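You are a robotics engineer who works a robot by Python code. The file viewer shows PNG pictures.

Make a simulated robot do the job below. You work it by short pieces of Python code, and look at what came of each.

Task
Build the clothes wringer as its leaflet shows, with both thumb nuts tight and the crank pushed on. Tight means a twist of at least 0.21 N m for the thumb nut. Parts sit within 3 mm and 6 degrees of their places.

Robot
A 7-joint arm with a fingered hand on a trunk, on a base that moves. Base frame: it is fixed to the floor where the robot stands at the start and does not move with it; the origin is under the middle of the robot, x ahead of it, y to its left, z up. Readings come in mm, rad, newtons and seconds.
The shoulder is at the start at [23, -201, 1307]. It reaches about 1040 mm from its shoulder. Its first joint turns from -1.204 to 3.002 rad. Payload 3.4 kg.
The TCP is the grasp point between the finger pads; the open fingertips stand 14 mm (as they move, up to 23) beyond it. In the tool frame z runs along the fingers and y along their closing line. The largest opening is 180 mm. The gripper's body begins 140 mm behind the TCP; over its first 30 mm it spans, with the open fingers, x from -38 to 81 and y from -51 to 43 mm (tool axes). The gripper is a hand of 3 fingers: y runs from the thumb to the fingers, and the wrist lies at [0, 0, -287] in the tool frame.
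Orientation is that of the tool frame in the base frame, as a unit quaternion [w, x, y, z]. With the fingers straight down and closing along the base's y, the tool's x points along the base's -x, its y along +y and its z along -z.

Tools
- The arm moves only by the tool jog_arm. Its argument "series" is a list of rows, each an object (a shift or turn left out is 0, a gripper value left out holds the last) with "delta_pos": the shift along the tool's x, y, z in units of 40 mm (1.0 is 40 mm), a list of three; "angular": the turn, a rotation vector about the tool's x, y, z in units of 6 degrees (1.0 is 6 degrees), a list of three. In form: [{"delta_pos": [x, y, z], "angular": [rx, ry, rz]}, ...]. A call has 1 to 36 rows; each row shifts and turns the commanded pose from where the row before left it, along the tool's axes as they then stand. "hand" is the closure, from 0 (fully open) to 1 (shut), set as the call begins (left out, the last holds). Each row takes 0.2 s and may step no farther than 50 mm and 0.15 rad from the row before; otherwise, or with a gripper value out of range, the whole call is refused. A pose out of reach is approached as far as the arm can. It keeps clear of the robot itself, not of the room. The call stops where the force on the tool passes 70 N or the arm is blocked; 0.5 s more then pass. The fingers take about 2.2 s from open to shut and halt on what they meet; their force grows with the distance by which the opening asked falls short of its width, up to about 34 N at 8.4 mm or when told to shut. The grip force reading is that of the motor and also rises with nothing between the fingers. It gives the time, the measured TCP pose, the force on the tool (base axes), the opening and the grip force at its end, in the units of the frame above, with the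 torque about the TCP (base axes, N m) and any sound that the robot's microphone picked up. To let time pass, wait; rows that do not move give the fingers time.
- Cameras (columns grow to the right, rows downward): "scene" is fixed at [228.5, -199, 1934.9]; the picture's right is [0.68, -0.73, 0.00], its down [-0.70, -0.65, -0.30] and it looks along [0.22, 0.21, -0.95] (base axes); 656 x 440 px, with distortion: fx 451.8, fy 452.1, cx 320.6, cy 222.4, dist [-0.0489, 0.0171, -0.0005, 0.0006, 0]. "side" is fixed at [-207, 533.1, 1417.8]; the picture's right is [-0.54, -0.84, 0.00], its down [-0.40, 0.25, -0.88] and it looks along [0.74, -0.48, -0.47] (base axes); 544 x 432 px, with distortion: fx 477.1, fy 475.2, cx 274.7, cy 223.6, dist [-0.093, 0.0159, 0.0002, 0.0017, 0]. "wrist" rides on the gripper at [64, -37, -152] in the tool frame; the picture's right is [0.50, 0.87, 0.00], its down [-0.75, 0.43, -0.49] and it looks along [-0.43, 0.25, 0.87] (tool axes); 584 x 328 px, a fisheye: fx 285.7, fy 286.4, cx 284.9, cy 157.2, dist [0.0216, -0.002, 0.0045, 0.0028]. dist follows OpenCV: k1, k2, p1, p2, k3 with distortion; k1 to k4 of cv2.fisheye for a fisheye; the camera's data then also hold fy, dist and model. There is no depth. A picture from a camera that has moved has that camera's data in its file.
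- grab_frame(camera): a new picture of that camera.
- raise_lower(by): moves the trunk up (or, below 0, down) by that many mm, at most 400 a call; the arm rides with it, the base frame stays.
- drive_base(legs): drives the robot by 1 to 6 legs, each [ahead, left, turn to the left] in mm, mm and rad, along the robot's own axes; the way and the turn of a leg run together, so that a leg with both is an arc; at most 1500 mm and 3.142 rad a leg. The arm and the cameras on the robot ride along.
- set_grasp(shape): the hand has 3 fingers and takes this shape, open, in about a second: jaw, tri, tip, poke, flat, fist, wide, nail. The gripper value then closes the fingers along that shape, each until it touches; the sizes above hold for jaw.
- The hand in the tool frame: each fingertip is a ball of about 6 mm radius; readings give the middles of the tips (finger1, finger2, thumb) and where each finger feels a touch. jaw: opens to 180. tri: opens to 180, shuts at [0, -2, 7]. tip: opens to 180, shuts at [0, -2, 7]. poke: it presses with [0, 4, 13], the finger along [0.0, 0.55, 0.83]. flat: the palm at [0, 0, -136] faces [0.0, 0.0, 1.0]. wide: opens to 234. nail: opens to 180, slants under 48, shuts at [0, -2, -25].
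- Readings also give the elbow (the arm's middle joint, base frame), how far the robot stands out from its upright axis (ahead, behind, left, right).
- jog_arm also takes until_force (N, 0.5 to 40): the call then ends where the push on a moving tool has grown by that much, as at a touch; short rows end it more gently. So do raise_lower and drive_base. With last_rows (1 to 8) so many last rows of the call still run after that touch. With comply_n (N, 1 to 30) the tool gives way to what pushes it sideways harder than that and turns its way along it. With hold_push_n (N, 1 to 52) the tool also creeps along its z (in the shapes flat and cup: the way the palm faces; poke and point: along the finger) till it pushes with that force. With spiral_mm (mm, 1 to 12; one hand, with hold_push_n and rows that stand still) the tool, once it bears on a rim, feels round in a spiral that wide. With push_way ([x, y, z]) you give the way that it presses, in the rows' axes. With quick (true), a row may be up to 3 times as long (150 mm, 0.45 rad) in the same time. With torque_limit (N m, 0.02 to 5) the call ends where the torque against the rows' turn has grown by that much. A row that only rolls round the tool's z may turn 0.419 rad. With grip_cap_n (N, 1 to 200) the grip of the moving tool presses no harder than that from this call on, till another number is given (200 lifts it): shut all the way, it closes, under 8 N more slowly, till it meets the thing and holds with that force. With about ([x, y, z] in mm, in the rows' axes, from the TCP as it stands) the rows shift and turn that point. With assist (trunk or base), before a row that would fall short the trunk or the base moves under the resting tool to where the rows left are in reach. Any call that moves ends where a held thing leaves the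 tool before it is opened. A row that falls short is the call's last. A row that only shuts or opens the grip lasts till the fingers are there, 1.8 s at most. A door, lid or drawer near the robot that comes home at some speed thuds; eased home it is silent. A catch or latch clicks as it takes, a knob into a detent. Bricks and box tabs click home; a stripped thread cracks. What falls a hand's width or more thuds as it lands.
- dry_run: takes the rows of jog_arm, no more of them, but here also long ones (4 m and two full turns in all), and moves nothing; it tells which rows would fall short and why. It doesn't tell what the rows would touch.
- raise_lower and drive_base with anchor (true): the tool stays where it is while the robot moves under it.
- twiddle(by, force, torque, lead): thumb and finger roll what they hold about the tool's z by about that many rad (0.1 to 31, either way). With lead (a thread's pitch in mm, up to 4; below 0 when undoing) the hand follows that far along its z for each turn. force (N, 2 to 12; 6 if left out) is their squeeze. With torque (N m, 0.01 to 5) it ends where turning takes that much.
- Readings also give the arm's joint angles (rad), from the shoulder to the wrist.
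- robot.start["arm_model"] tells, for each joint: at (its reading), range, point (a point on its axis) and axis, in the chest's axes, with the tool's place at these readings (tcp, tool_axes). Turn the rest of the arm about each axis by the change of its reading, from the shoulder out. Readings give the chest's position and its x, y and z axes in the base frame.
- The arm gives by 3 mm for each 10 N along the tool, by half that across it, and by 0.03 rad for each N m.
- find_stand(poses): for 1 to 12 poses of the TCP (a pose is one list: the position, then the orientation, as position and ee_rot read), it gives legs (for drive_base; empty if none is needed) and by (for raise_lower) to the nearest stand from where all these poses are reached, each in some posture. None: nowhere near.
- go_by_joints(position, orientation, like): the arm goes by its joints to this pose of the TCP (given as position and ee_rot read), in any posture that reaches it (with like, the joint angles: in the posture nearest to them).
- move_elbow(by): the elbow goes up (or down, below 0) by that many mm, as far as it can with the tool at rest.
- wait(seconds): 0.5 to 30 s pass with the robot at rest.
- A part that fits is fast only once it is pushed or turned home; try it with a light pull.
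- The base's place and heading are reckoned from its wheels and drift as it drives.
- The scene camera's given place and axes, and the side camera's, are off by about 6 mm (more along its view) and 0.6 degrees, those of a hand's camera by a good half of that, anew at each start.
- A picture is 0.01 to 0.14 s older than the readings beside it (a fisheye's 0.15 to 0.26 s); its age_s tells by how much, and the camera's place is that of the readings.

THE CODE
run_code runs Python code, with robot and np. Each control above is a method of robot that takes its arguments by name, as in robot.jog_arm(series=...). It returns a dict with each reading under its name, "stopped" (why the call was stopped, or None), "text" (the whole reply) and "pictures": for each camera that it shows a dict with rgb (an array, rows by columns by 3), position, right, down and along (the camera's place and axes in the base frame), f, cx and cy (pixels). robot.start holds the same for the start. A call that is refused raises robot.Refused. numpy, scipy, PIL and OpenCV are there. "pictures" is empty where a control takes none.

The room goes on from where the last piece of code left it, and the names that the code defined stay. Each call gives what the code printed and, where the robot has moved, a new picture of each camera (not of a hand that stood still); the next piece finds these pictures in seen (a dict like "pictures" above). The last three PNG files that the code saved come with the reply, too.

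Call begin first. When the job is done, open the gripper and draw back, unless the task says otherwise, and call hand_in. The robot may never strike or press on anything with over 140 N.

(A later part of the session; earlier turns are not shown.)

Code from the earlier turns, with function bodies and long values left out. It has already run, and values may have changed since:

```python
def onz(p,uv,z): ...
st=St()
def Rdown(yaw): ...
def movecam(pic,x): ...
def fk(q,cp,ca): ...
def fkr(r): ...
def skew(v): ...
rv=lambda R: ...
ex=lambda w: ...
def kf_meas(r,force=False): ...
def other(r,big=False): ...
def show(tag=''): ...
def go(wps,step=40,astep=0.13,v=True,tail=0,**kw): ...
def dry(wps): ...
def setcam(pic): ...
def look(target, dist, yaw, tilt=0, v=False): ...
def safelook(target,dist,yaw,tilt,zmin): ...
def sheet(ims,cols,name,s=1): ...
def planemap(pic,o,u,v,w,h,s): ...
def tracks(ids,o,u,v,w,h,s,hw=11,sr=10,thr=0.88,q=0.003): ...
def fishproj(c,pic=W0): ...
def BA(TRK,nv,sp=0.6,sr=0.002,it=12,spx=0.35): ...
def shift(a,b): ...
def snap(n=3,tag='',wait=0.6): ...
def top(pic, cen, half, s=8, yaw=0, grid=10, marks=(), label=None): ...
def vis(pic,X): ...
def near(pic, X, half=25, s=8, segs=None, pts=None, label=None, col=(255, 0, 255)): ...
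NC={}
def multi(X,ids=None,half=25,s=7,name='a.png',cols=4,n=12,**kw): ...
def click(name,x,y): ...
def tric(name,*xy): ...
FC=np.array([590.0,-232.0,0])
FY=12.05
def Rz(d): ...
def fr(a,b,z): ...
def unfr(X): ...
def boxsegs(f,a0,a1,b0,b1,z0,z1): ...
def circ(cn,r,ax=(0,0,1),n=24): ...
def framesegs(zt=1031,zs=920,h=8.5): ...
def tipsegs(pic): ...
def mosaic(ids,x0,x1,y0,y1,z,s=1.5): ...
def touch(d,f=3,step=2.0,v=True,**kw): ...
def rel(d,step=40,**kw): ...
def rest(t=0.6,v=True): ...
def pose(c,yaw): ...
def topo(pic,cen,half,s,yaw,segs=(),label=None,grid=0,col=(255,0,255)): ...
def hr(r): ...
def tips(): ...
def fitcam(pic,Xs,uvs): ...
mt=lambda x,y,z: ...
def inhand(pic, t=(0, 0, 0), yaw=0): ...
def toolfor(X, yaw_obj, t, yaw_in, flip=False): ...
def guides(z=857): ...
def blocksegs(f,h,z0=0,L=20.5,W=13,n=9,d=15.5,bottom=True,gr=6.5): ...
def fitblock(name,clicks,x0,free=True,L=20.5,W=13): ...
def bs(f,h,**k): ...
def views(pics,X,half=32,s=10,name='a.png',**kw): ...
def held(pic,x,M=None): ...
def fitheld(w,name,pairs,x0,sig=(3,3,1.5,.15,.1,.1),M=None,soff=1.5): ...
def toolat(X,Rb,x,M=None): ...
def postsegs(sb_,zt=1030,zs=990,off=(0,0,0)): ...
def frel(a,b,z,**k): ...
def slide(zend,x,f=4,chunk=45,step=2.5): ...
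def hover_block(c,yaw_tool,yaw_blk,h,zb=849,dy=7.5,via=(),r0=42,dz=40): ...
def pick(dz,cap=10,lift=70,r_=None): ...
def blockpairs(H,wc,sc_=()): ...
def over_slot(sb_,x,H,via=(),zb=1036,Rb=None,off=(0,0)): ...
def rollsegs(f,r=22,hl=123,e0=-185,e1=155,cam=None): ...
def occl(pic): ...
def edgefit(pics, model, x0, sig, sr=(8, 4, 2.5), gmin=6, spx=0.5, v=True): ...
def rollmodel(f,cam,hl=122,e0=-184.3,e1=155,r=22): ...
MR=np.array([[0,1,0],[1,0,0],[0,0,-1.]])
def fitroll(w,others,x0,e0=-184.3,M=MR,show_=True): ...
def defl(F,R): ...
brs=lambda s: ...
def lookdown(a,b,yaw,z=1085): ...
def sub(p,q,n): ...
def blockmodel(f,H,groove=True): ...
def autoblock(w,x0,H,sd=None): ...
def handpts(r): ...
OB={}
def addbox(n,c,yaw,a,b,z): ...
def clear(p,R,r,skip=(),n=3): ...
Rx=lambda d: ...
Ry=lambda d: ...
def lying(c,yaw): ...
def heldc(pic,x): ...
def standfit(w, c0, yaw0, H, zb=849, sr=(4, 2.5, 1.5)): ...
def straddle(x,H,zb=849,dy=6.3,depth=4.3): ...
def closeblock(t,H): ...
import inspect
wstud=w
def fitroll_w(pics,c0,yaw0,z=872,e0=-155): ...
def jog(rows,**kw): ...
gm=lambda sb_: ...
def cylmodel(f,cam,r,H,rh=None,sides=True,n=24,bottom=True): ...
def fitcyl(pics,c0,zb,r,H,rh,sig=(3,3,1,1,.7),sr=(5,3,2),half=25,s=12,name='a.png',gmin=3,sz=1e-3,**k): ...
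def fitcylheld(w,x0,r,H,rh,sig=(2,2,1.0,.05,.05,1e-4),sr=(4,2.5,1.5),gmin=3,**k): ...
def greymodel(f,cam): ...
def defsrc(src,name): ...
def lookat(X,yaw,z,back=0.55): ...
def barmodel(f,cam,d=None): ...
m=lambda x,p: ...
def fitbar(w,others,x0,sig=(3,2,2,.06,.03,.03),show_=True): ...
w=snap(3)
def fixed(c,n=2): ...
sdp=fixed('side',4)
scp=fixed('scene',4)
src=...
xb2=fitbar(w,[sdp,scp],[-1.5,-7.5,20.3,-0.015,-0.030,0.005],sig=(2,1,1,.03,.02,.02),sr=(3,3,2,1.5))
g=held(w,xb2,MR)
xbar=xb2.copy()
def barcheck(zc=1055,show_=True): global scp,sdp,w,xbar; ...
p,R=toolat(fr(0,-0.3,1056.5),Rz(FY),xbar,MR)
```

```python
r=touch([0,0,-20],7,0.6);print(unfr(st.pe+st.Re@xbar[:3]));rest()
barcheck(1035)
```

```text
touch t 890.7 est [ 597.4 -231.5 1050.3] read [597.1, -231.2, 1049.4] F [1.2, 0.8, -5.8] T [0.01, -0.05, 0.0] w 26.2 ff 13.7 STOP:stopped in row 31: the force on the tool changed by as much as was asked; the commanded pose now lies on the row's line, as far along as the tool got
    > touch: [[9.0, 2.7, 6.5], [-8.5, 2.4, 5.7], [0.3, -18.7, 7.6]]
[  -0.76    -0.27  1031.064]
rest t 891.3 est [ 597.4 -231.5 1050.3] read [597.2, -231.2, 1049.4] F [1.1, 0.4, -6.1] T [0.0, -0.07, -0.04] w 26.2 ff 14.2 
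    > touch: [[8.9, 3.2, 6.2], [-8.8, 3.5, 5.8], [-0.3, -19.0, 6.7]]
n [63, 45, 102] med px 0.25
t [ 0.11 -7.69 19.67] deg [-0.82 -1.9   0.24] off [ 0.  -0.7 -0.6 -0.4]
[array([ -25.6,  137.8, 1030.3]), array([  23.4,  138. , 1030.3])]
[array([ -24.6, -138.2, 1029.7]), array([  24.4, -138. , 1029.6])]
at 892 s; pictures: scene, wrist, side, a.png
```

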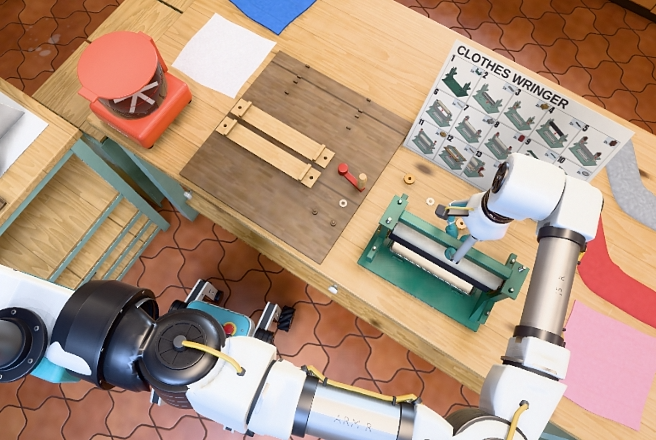

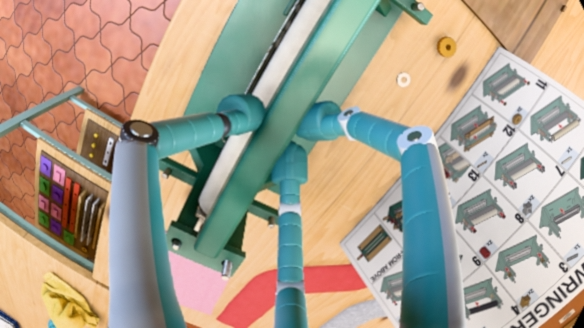

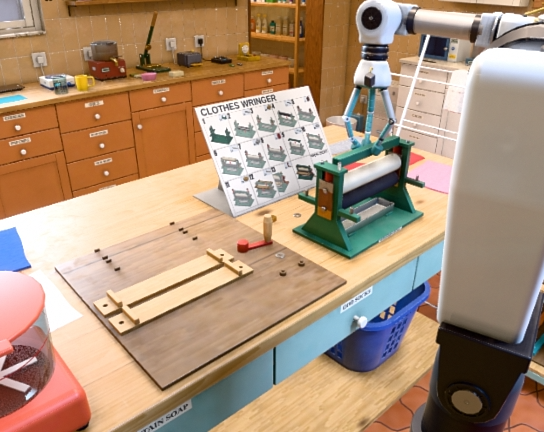

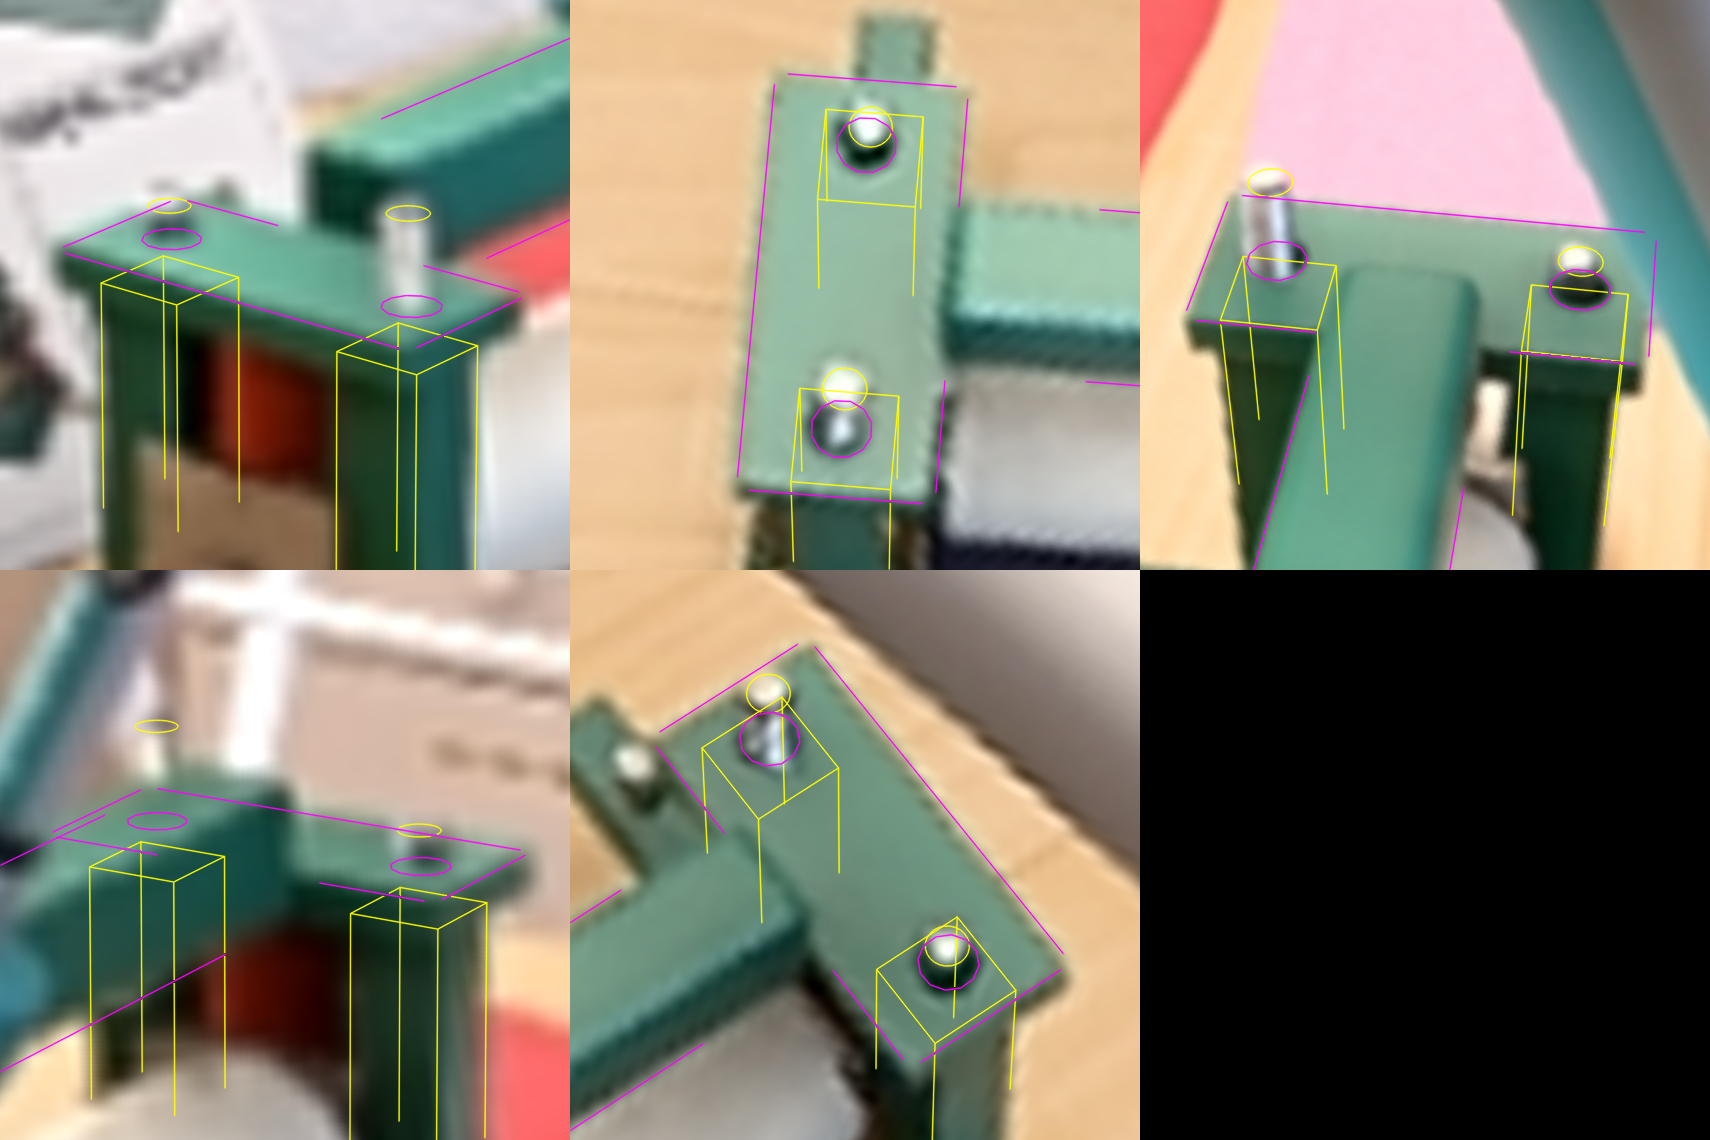

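```python
rel([0,0,-2.2],step=0.8);rest()
jog([{}],hand=hr(36));show()
rel([0,0,40],step=8,v=False);rel([0,0,20],step=20,hand=hr(55),v=False)
SL=fr(-24.5,137.7,0);SR=fr(24.5,-138.3,0)
go([(np.array([SL[0],SL[1],1110]),Rdown(192)),(np.array([SL[0],SL[1],1075]),Rdown(192))],step=25);wl=snap(5)
go([(np.array([SL[0],SL[1],1110]),Rdown(192)),(np.array([SR[0],SR[1],1110]),Rdown(192)),(np.array([SR[0],SR[1],1075]),Rdown(192))],step=25);wr=snap(5)
ims=[near(p,S_+[0,0,1046],22,16,segs=[circ(S_+[0,0,1053],3.2),circ(S_+[0,0,1037.3],4.9)]) for p,S_ in((wl,SL),(wr,SR))]
sheet(ims,2,'a.png')
views([wstud],SR+[0,0,1042],half=18,s=22,name='b.png')
```

```text
t 892.8 est [ 597.4 -231.5 1048.1] read [597.3, -231.3, 1049.3] F [0.9, 1.3, -2.3] T [0.0, 0.02, -0.04] w 26.2 ff 13.8 
    > touch: [[9.6, 2.1, 6.3], [-9.4, 3.5, 6.2], [0.6, -18.9, 6.6]]
rest t 893.4 est [ 597.4 -231.5 1048.1] read [597.3, -231.3, 1049.2] F [-0.1, 1.0, -1.7] T [0.01, -0.04, -0.04] w 26.3 ff 14.3 
    > touch: [[9.0, 3.4, 6.7], [-9.0, 2.9, 5.6], [-0.1, -19.1, 6.8]]
 t 896.8 est [ 597.4 -231.7 1048.8] read [597.3, -232.1, 1049.4] F [0.3, 0.8, -0.4] T [0.02, 0.04, 0.0] w 60.2 ff 0.0 
 t 902.7 est [ 537.3 -102.4 1074.3] read [537.2, -102.4, 1073.8] F [-0.2, 0.0, 0.9] T [0.01, 0.02, 0.04] w 96.8 ff 0.2 
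 t 907.1 est [ 642.9 -361.6 1073.4] read [642.9, -361.0, 1072.4] F [0.1, 0.0, 0.1] T [0.01, 0.01, -0.01] w 96.8 ff 0.0
at 908 s; pictures: scene, wrist, side, a.png, b.png
```

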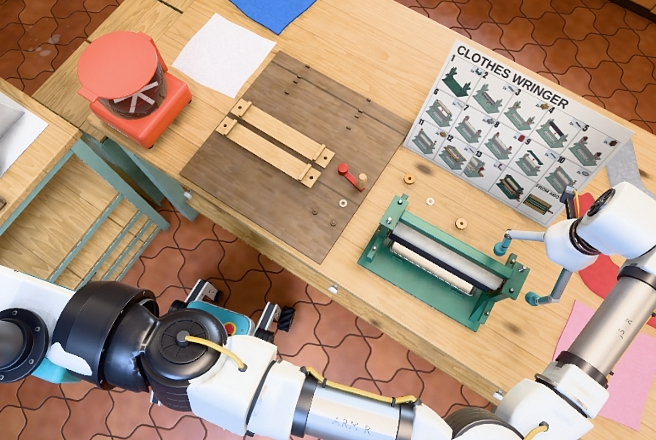

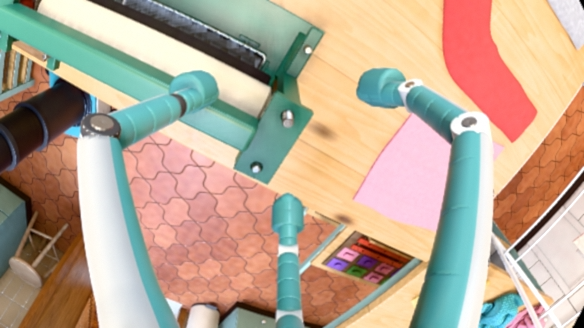

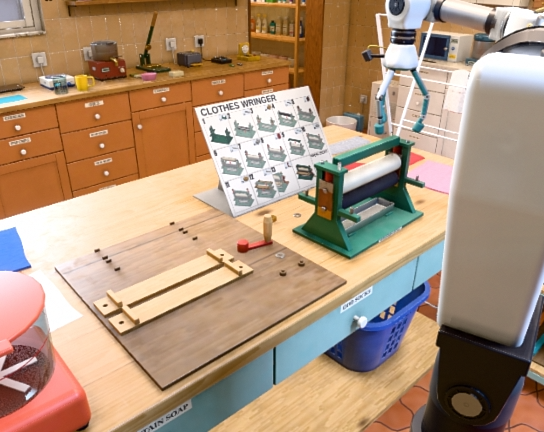

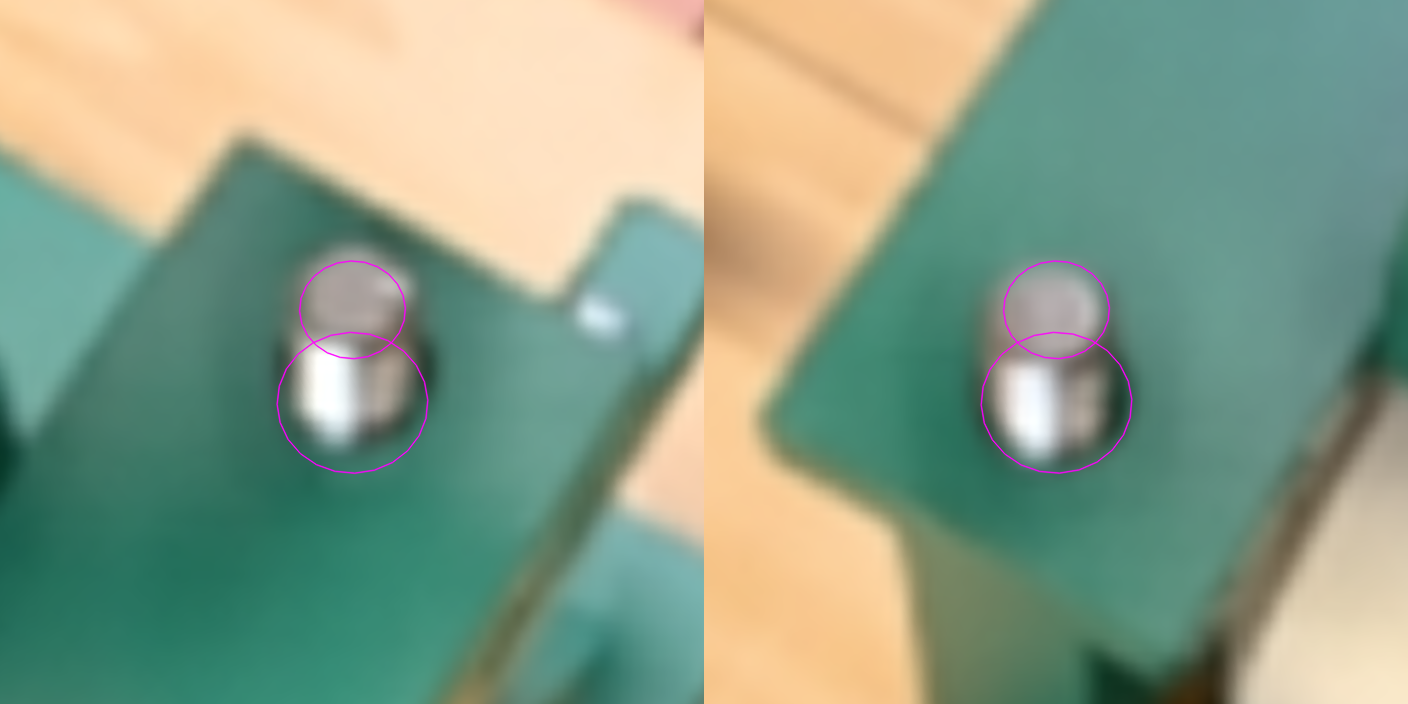

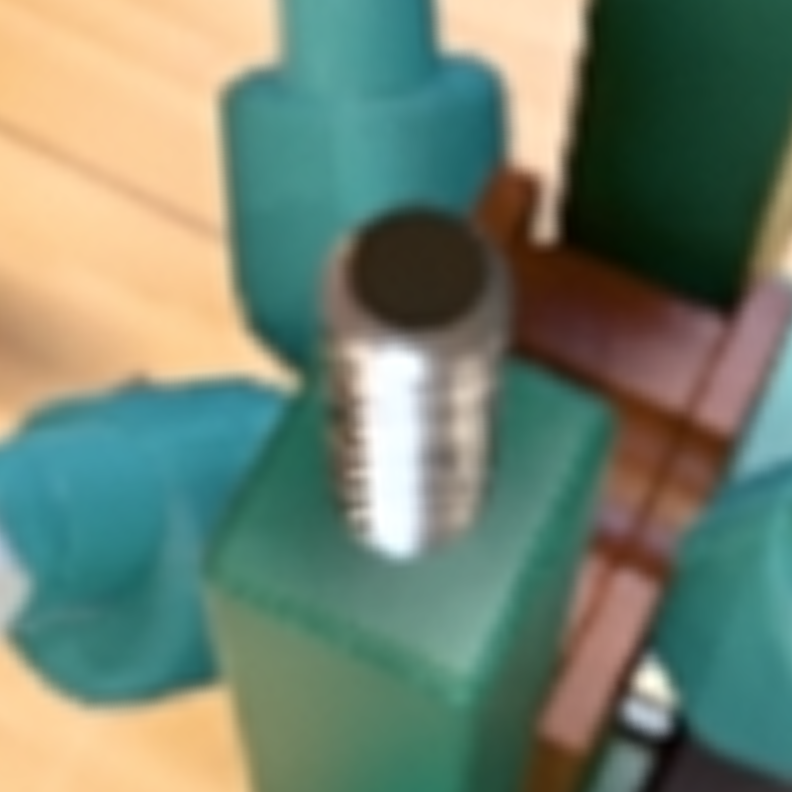

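```python
OB['bar']=(np.array([FC[0],FC[1],0.]),Rz(FY),np.array([-11,-123,1030.]),np.array([11,123,1052.]))
OB['barL']=(np.array([FC[0],FC[1],0.]),Rz(FY),np.array([-36,122,1030.]),np.array([36,154,1038.]))
OB['barR']=(np.array([FC[0],FC[1],0.]),Rz(FY),np.array([-36,-154,1030.]),np.array([36,-122,1038.]))
OB.pop('red2',None)
W1=np.array([560,33,849.]);R=Rdown(262)
go([(st.pe+[0,0,55],None),(np.array([580,-100,1130.]),Rdown(235)),(W1+[0,0,200],R)])
other(robot.set_grasp(shape='nail'));print(st.r['text'])
for h in (0.75,0.82,0.86):
    jog([{}],hand=h,grip_cap_n=5);tips()
go([(W1+[0,0,30],R)],step=20);w1=snap(3)
xwz=fitcyl([w1],W1,849,10,2,4.5,sig=(3,3,1,.3,.7),sides=False,bottom=False,half=20,s=16)
```

```text
t 911.1 est [ 560.6   34.  1049.8] read [560.9, 34.6, 1050.3] F [0.4, -0.2, 1.1] T [-0.01, 0.0, 0.01] w 96.8 ff 0.1 
clock: 912.0
position: [560.9, 34.6, 1050.4]
ee_rot: [0.001, 0.755, 0.656, -0.002]
contact_force: [-0.1, -0.1, -0.6]
wrist_torque: [0.02, 0.02, -0.02]
width: 180.1
finger_force: 0.0
shape: nail
fingertips: [[83.0, 48.4, 6.9], [-83.2, 48.1, 7.8], [-0.2, -97.1, 7.4]]
joint angles: [1.222, 1.121, -1.011, 1.822, -1.672, 1.838, -1.916]
elbow: [427.5, -281.3, 1254.1]
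trunk travel left (down, up): [-414.0, 128.0]
robot x, y, heading: [6.9, 116.4, 0.443]
stands out: [561.0, 286.0, 269.0, 624.0]
chest position: [17.4, 111.2, 1304.4]
chest axes: [[0.903, 0.4295, -0.0144], [-0.4295, 0.9031, 0.0054], [0.0153, 0.0013, 0.9999]]
   tips [[24.7, 14.0, -24.8], [-25.2, 14.0, -25.3], [-0.4, -29.2, -23.8]] touch None w 43.8 ff 0.1
   tips [[19.0, 11.3, -25.1], [-19.2, 10.4, -24.7], [0.2, -21.8, -24.7]] touch None w 31.7 ff 0.1
   tips [[16.1, 9.2, -24.7], [-16.0, 9.2, -25.0], [-0.3, -18.7, -25.0]] touch None w 24.6 ff 0.0
 t 919.6 est [559.8  32.4 879. ] read [559.8, 31.9, 879.0] F [-0.2, 0.0, -0.3] T [0.03, -0.01, -0.01] w 25.5 ff 0.1 
n [36] med px 0.17
cyl x y r H rh dz [559.15  31.54  10.12   2.01   4.64   0.  ]
at 920 s; pictures: scene, wrist, side, a.png
```

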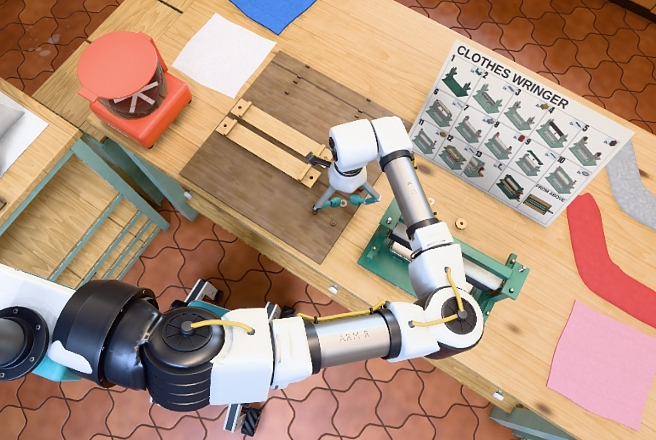

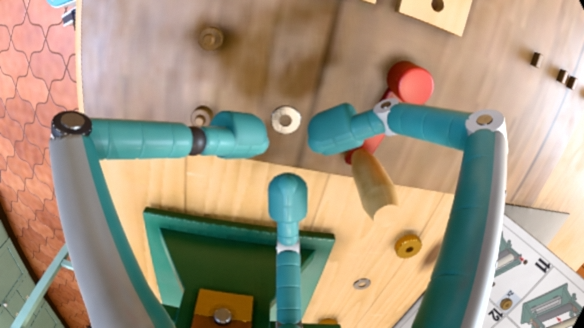

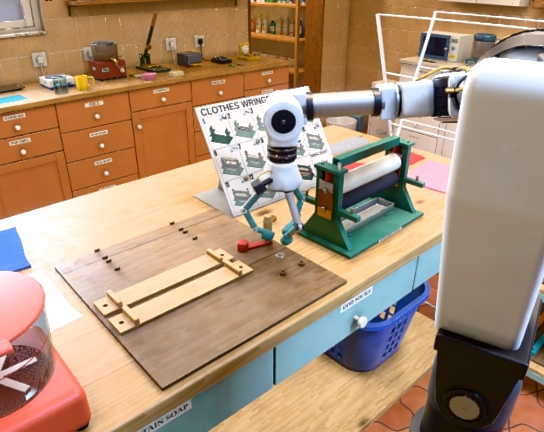

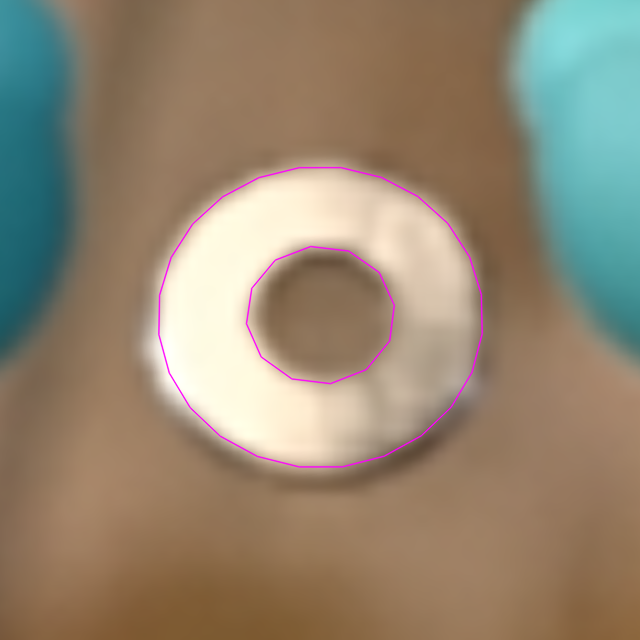

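```python
W1=np.array([xwz[0],xwz[1],849.])
go([(W1+[0,0,0],R)],step=10,hand=0.83,until_force=3,v=False)
go([(W1+[0,0,-13],R)],step=3,until_force=3);w2=snap(3)
xwz=fitcyl([w2],W1,849,10,2.2,4.7,sig=(3,3,.3,.3,.3),sides=False,bottom=False,half=24,s=14)
print(st.Re.T@(np.array([xwz[0],xwz[1],849])-st.pe));tips()
```

```text
t 923.3 est [558.7  31.2 835.6] read [557.6, 30.4, 834.4] F [0.2, -0.4, -0.7] T [0.01, 0.0, 0.02] w 31.2 ff 0.2 
n [36] med px 0.2
cyl x y r H rh dz [558.57  31.35  10.17   2.21   4.61   0.  ]
[  0.097  -0.146 -13.422]
   tips [[19.6, 11.0, -24.4], [-19.1, 11.2, -25.6], [0.7, -22.2, -25.1]] touch None w 31.2 ff 0.0
at 924 s; pictures: scene, wrist, side, a.png
```

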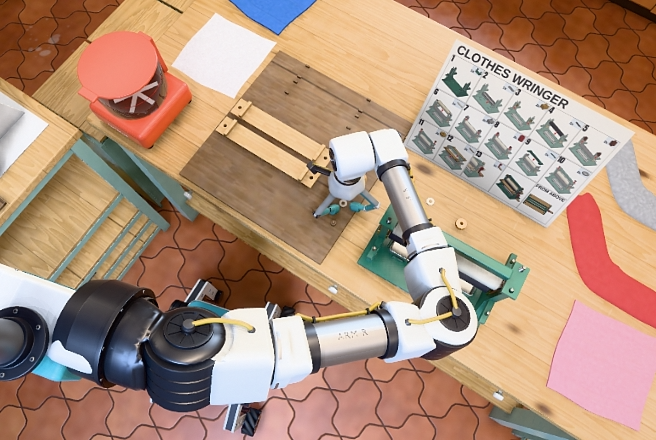

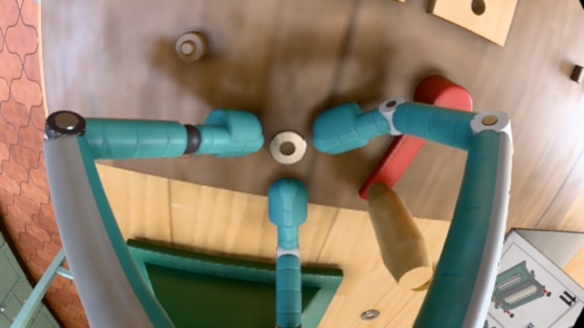

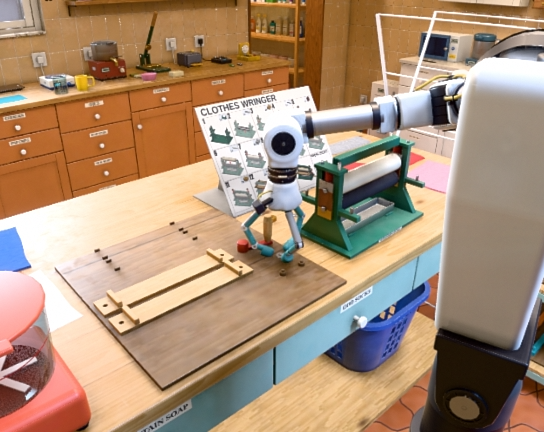

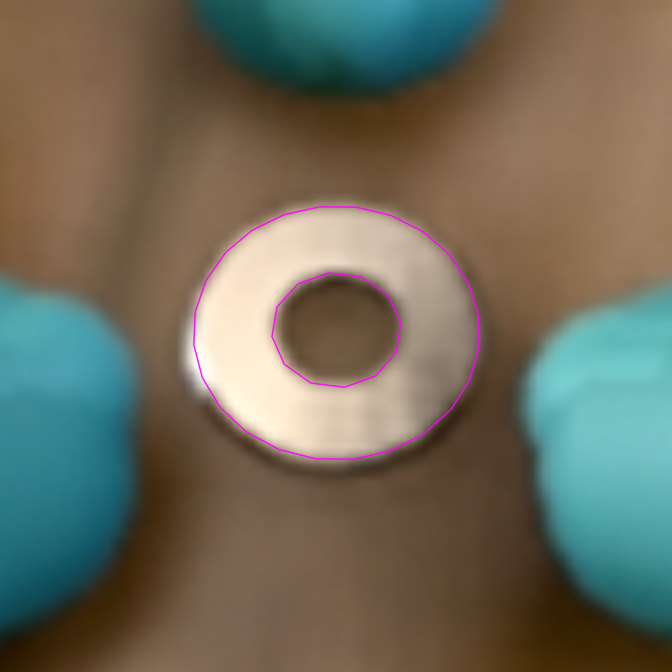

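```python
r=touch([0,0,-8],2.5,0.6);tips()
jog([{}]*4,hold_push_n=3);show();tips()
jog([{}]*10,hand=1,grip_cap_n=5,hold_push_n=3);show();tips()
w3=snap(2,wait=0.5);tips()
rel([0,0,24],step=8);tips()
w=snap(4)
xin=fitcylheld(w,[0,0,-18.5,0,0,0],10.1,2.2,4.65,sides=False,bottom=False,sig=(2,2,1,.1,.1,1e-4));g=held(w,xin)
sheet([near(p,g(0,0,0),25,12,segs=cylmodel(g,p['position'],10.1,2.2,4.65,sides=False,bottom=False)) for p in(w,fixed('side',3))],2,'a.png')
```

```text
touch t 926.5 est [559.3  32.1 831.3] read [559.8, 33.0, 831.3] F [0.3, -0.1, 2.1] T [-0.05, 0.06, -0.02] w 30.3 ff 0.0 STOP:stopped in row 11: the force on the tool changed by as much as was asked; the commanded pose now lies on the row's line, as far along as the tool got
    > touch: [-, -, [0.5, -21.0, -17.1]]
   tips [[19.6, 11.0, -24.4], [-19.1, 11.2, -25.6], [-0.1, -21.7, -24.5]] touch [None, None, [0.5, -21.0, -17.1]] w 30.3 ff 0.0
 t 927.8 est [560.1  32.9 830.7] read [560.1, 32.9, 831.3] F [-0.5, -0.7, 4.1] T [0.03, 0.08, 0.02] w 30.7 ff 0.1 
    > touch: [-, -, [0.1, -20.1, -17.0]]
   tips [[19.6, 11.0, -24.4], [-19.1, 11.2, -25.6], [0.3, -22.2, -25.0]] touch [None, None, [0.1, -20.1, -17.0]] w 30.7 ff 0.1
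 t 931.2 est [560.   32.5 831. ] read [560.0, 32.6, 831.5] F [0.3, 1.0, 3.5] T [-0.03, -0.01, 0.03] w 14.1 ff 4.8 
    > touch: [[10.0, 1.4, -19.3], [-9.4, 5.2, -19.9], [2.0, -10.8, -18.5]]
   tips [[12.0, 6.2, -25.0], [-12.1, 6.4, -24.9], [-0.2, -12.0, -26.2]] touch [[10.0, 1.4, -19.3], [-9.4, 5.2, -19.9], [2.0, -10.8, -18.5]] w 14.1 ff 4.8
   tips [[12.0, 6.2, -25.0], [-12.1, 6.4, -24.9], [-0.2, -12.0, -26.2]] touch [[10.2, 1.4, -19.3], [-9.0, 5.6, -20.7], [2.0, -10.8, -19.0]] w 14.1 ff 4.5
 t 932.8 est [559.4  32.4 854.5] read [558.7, 32.2, 854.0] F [1.0, 0.0, -0.1] T [-0.01, 0.0, 0.01] w 14.1 ff 4.8 
    > touch: [[10.0, 1.9, -19.3], [-8.9, 4.1, -19.2], [2.3, -11.2, -18.9]]
   tips [[11.8, 6.3, -24.7], [-12.1, 6.4, -24.9], [-0.2, -12.0, -26.2]] touch [[10.0, 1.9, -19.3], [-8.9, 4.1, -19.2], [2.3, -11.2, -18.9]] w 14.1 ff 4.8
n [16] med px 0.06
t [ -0.29  -0.8  -18.51] deg [ 0.  -0.2 -0. ]
at 933 s; pictures: scene, wrist, side, a.png
```

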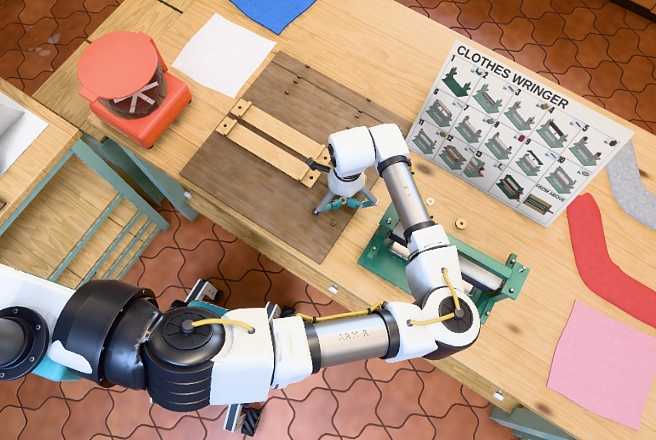

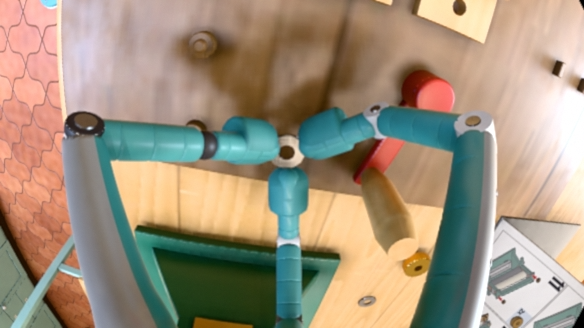

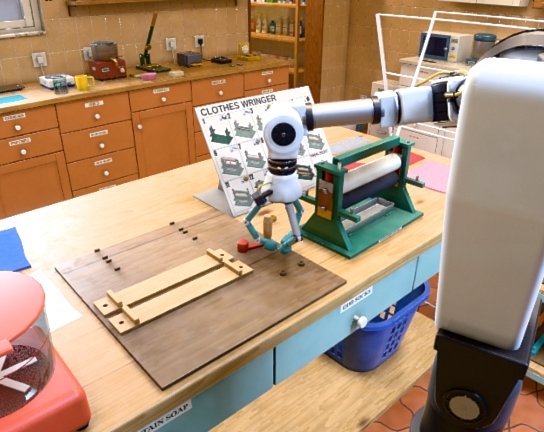

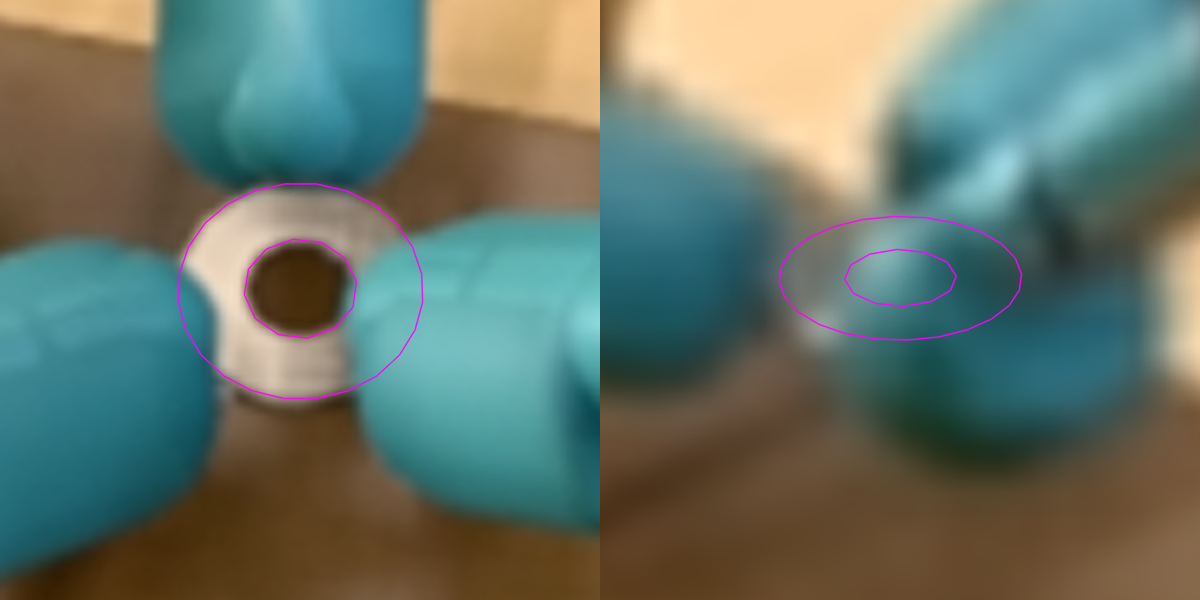

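```python
def over(X,yaw,x):
    R=Rdown(yaw);return np.array(X,float)-R@x[:3],R
p,R=over(SL+[0,0,1085],226,xin)
go([(st.pe+[0,0,150],None),(np.array([545,-20,1075.]),Rdown(235)),(p,R)],step=25,astep=0.08);tips()
w=snap(4)
xin=fitcylheld(w,xin,10.1,2.2,4.65,sides=False,bottom=False,sig=(2,2,.5,.1,.1,1e-4));g=held(w,xin)
def studsegs(S_,top=1053): return [circ(S_+[0,0,top],3.0),circ(S_+[0,0,top-1],4.0),circ(S_+[0,0,1037.3],4.9)]
sheet([near(p_,SL+[0,0,1062],30,12,segs=cylmodel(g,p_['position'],10.1,2.2,4.65,sides=False,bottom=False)+studsegs(SL)) for p_ in(w,fixed('side',3))],2,'a.png')
```

```text
t 937.2 est [ 537.3 -102.4 1066.1] read [537.2, -102.2, 1065.6] F [0.0, -0.4, -0.4] T [0.0, -0.01, 0.02] w 14.1 ff 5.1 
    > touch: [[9.9, 2.2, -18.6], [-9.4, 4.2, -18.3], [1.7, -10.0, -18.4]]
   tips [[11.8, 6.3, -24.7], [-12.1, 6.4, -24.9], [-0.2, -12.0, -26.2]] touch [[9.9, 2.2, -18.6], [-9.4, 4.2, -18.3], [1.7, -10.0, -18.4]] w 14.1 ff 5.1
n [7] med px 0.05
t [ -0.06  -0.56 -18.5 ] deg [3.5 0.3 0. ]
at 938 s; pictures: scene, wrist, side, a.png
```

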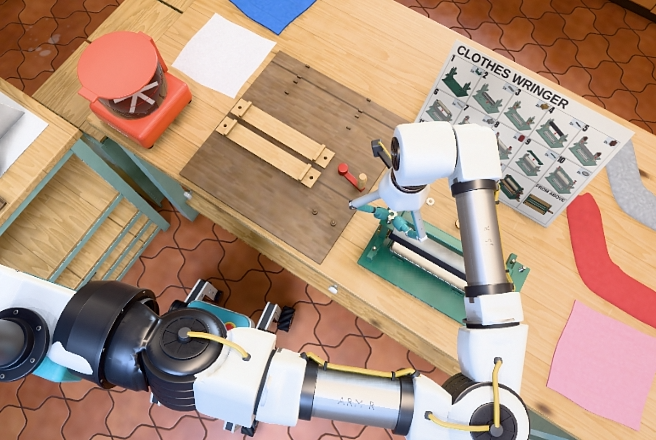

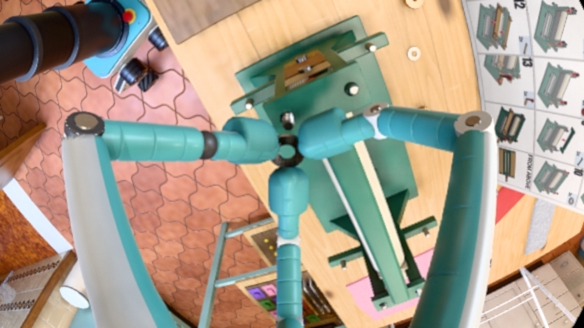

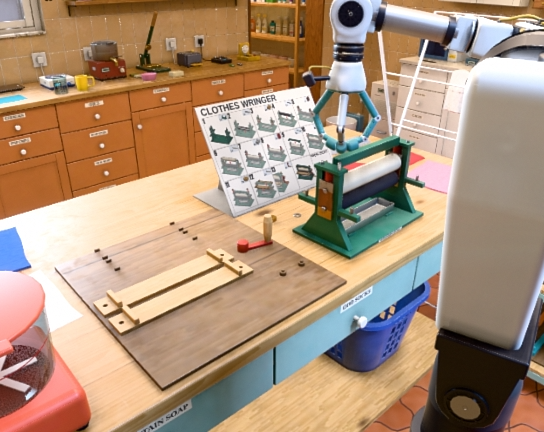

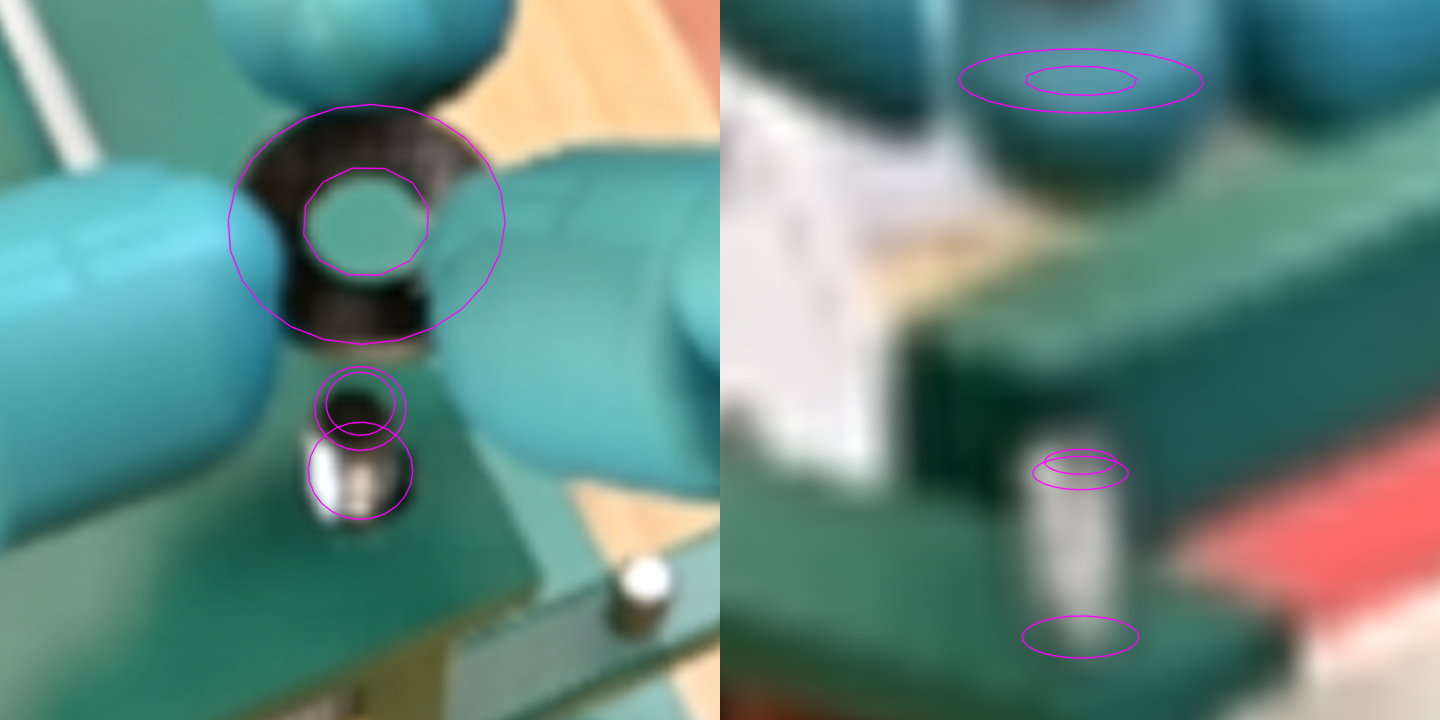

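```python
xin=np.array([-0.1,-0.75,-18.5,0,0,0])
views([w],SL+[0,0,1062],half=30,s=12,name='b.png')
p_,u=click('b.png',352,416);Sx=onz(p_,u,1053);print(Sx,SL)
SLx=np.array([Sx[0],Sx[1],0])
p,R=over(SLx+[0,0,1056.5],226,xin)
go([(p,R)],step=5,until_force=2.5)
w=snap(4);g=held(w,xin)
sheet([near(p_,SL+[0,0,1055],20,18,segs=cylmodel(g,p_['position'],10.1,2.2,4.65,sides=False,bottom=False)+studsegs(SLx)[:1]) for p_ in(w,fixed('side',3))],2,'a.png')
```

```text
[ 538.242 -101.409 1053.   ] [ 537.293 -102.449    0.   ]
 t 939.5 est [ 539.  -102.1 1038.7] read [539.3, -102.7, 1040.1] F [0.2, 0.4, -0.1] T [-0.01, 0.0, -0.02] w 14.1 ff 5.0 
    > touch: [[10.2, 1.9, -18.6], [-8.8, 3.7, -18.6], [2.1, -11.0, -18.9]]
at 940 s; pictures: scene, wrist, side, b.png, a.png
```

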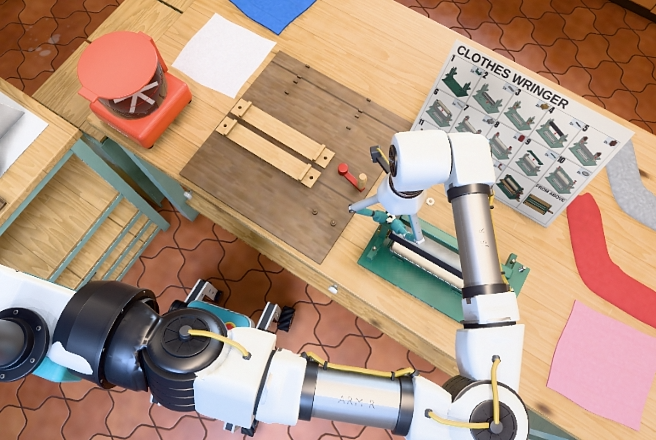

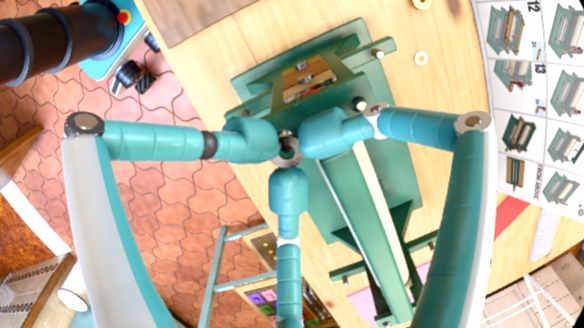

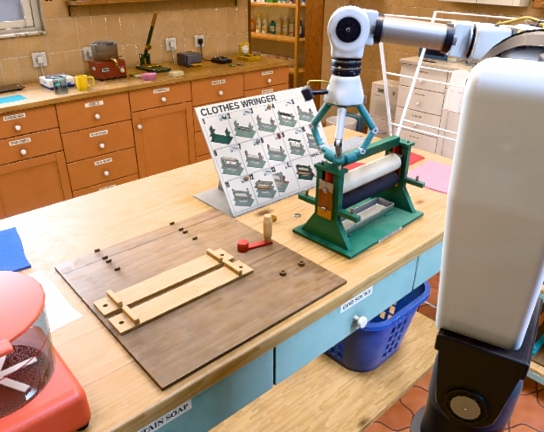

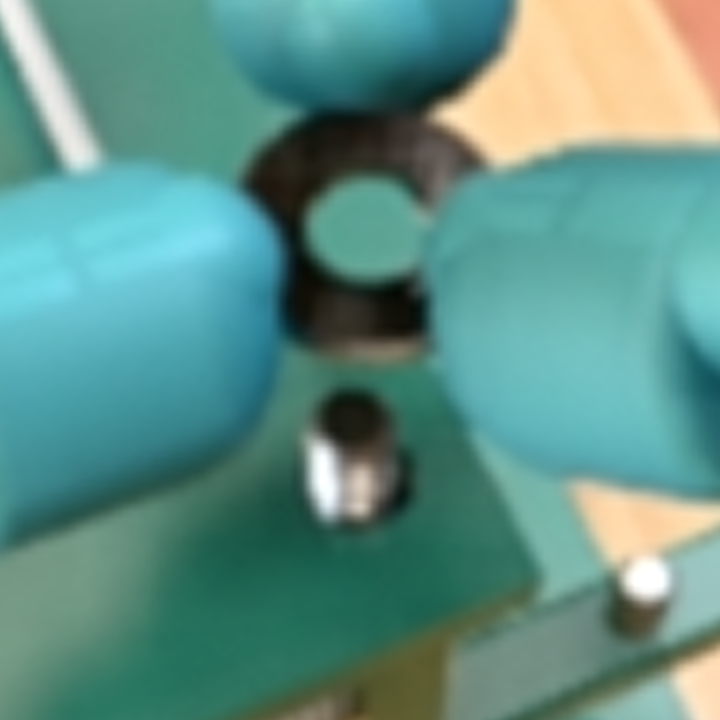

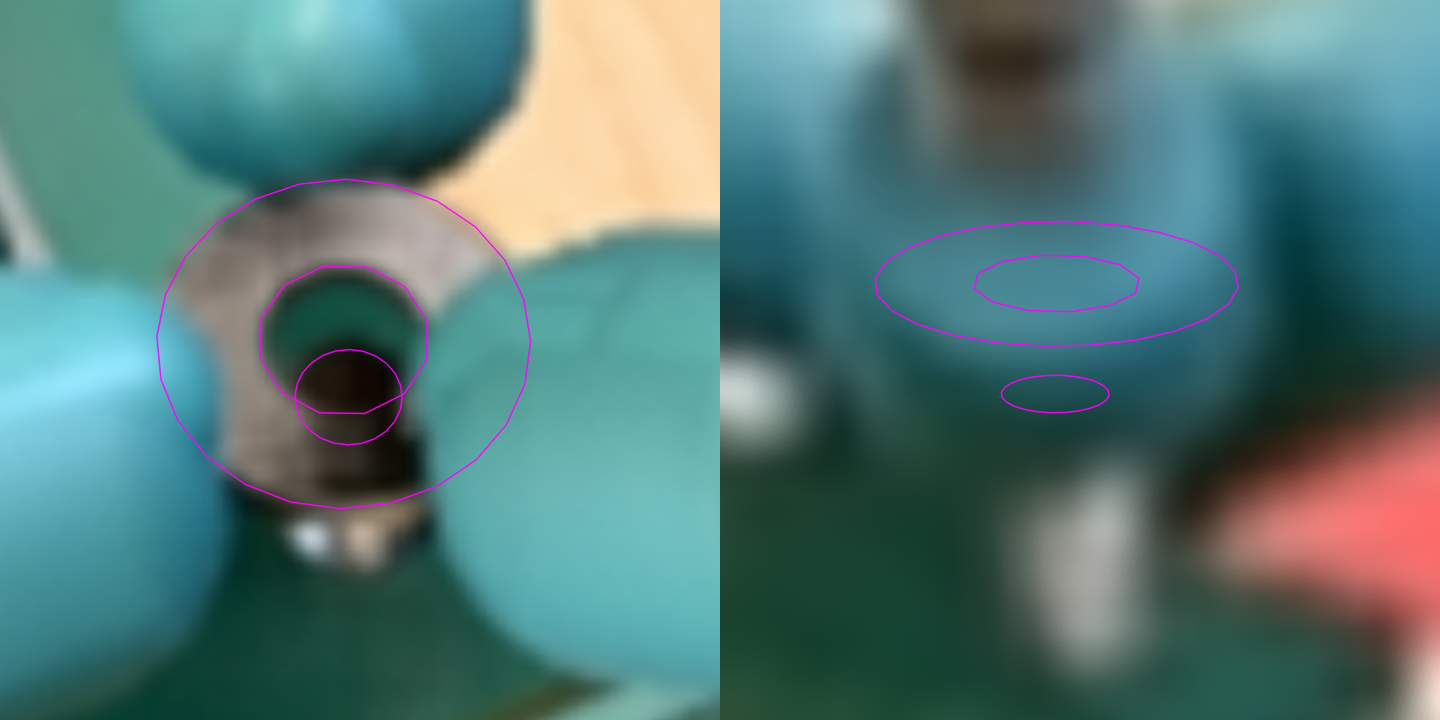

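```python
rdir=NC['b.png'][0][2]
rel(0.5*rdir,v=False)
r=touch([0,0,-9],2,0.5);print((st.pe+st.Re@xin[:3]));tips()
w=snap(4);g=held(w,xin)
sheet([near(p_,SL+[0,0,1050],20,18,segs=cylmodel(g,p_['position'],10.1,2.2,4.65,sides=False,bottom=False)) for p_ in(w,fixed('side',3))],2,'a.png')
```

```text
touch t 943.3 est [ 538.5 -102.4 1034. ] read [538.1, -102.7, 1034.0] F [-0.6, 0.0, -0.9] T [-0.01, 0.0, 0.03] w 14.2 ff 4.9 STOP:stopped in row 11: the force on the tool changed by as much as was asked; the commanded pose now lies on the row's line, as far along as the tool got
    > touch: [[10.0, 2.4, -18.7], [-8.5, 5.3, -18.6], [1.8, -11.4, -19.0]]
[ 537.901 -102.    1052.5  ]
   tips [[11.8, 6.3, -24.7], [-12.1, 6.4, -24.9], [-0.2, -12.0, -26.2]] touch [[10.0, 2.4, -18.7], [-8.5, 5.3, -18.6], [1.8, -11.4, -19.0]] w 14.2 ff 4.9
at 944 s; pictures: scene, wrist, side, a.png
```

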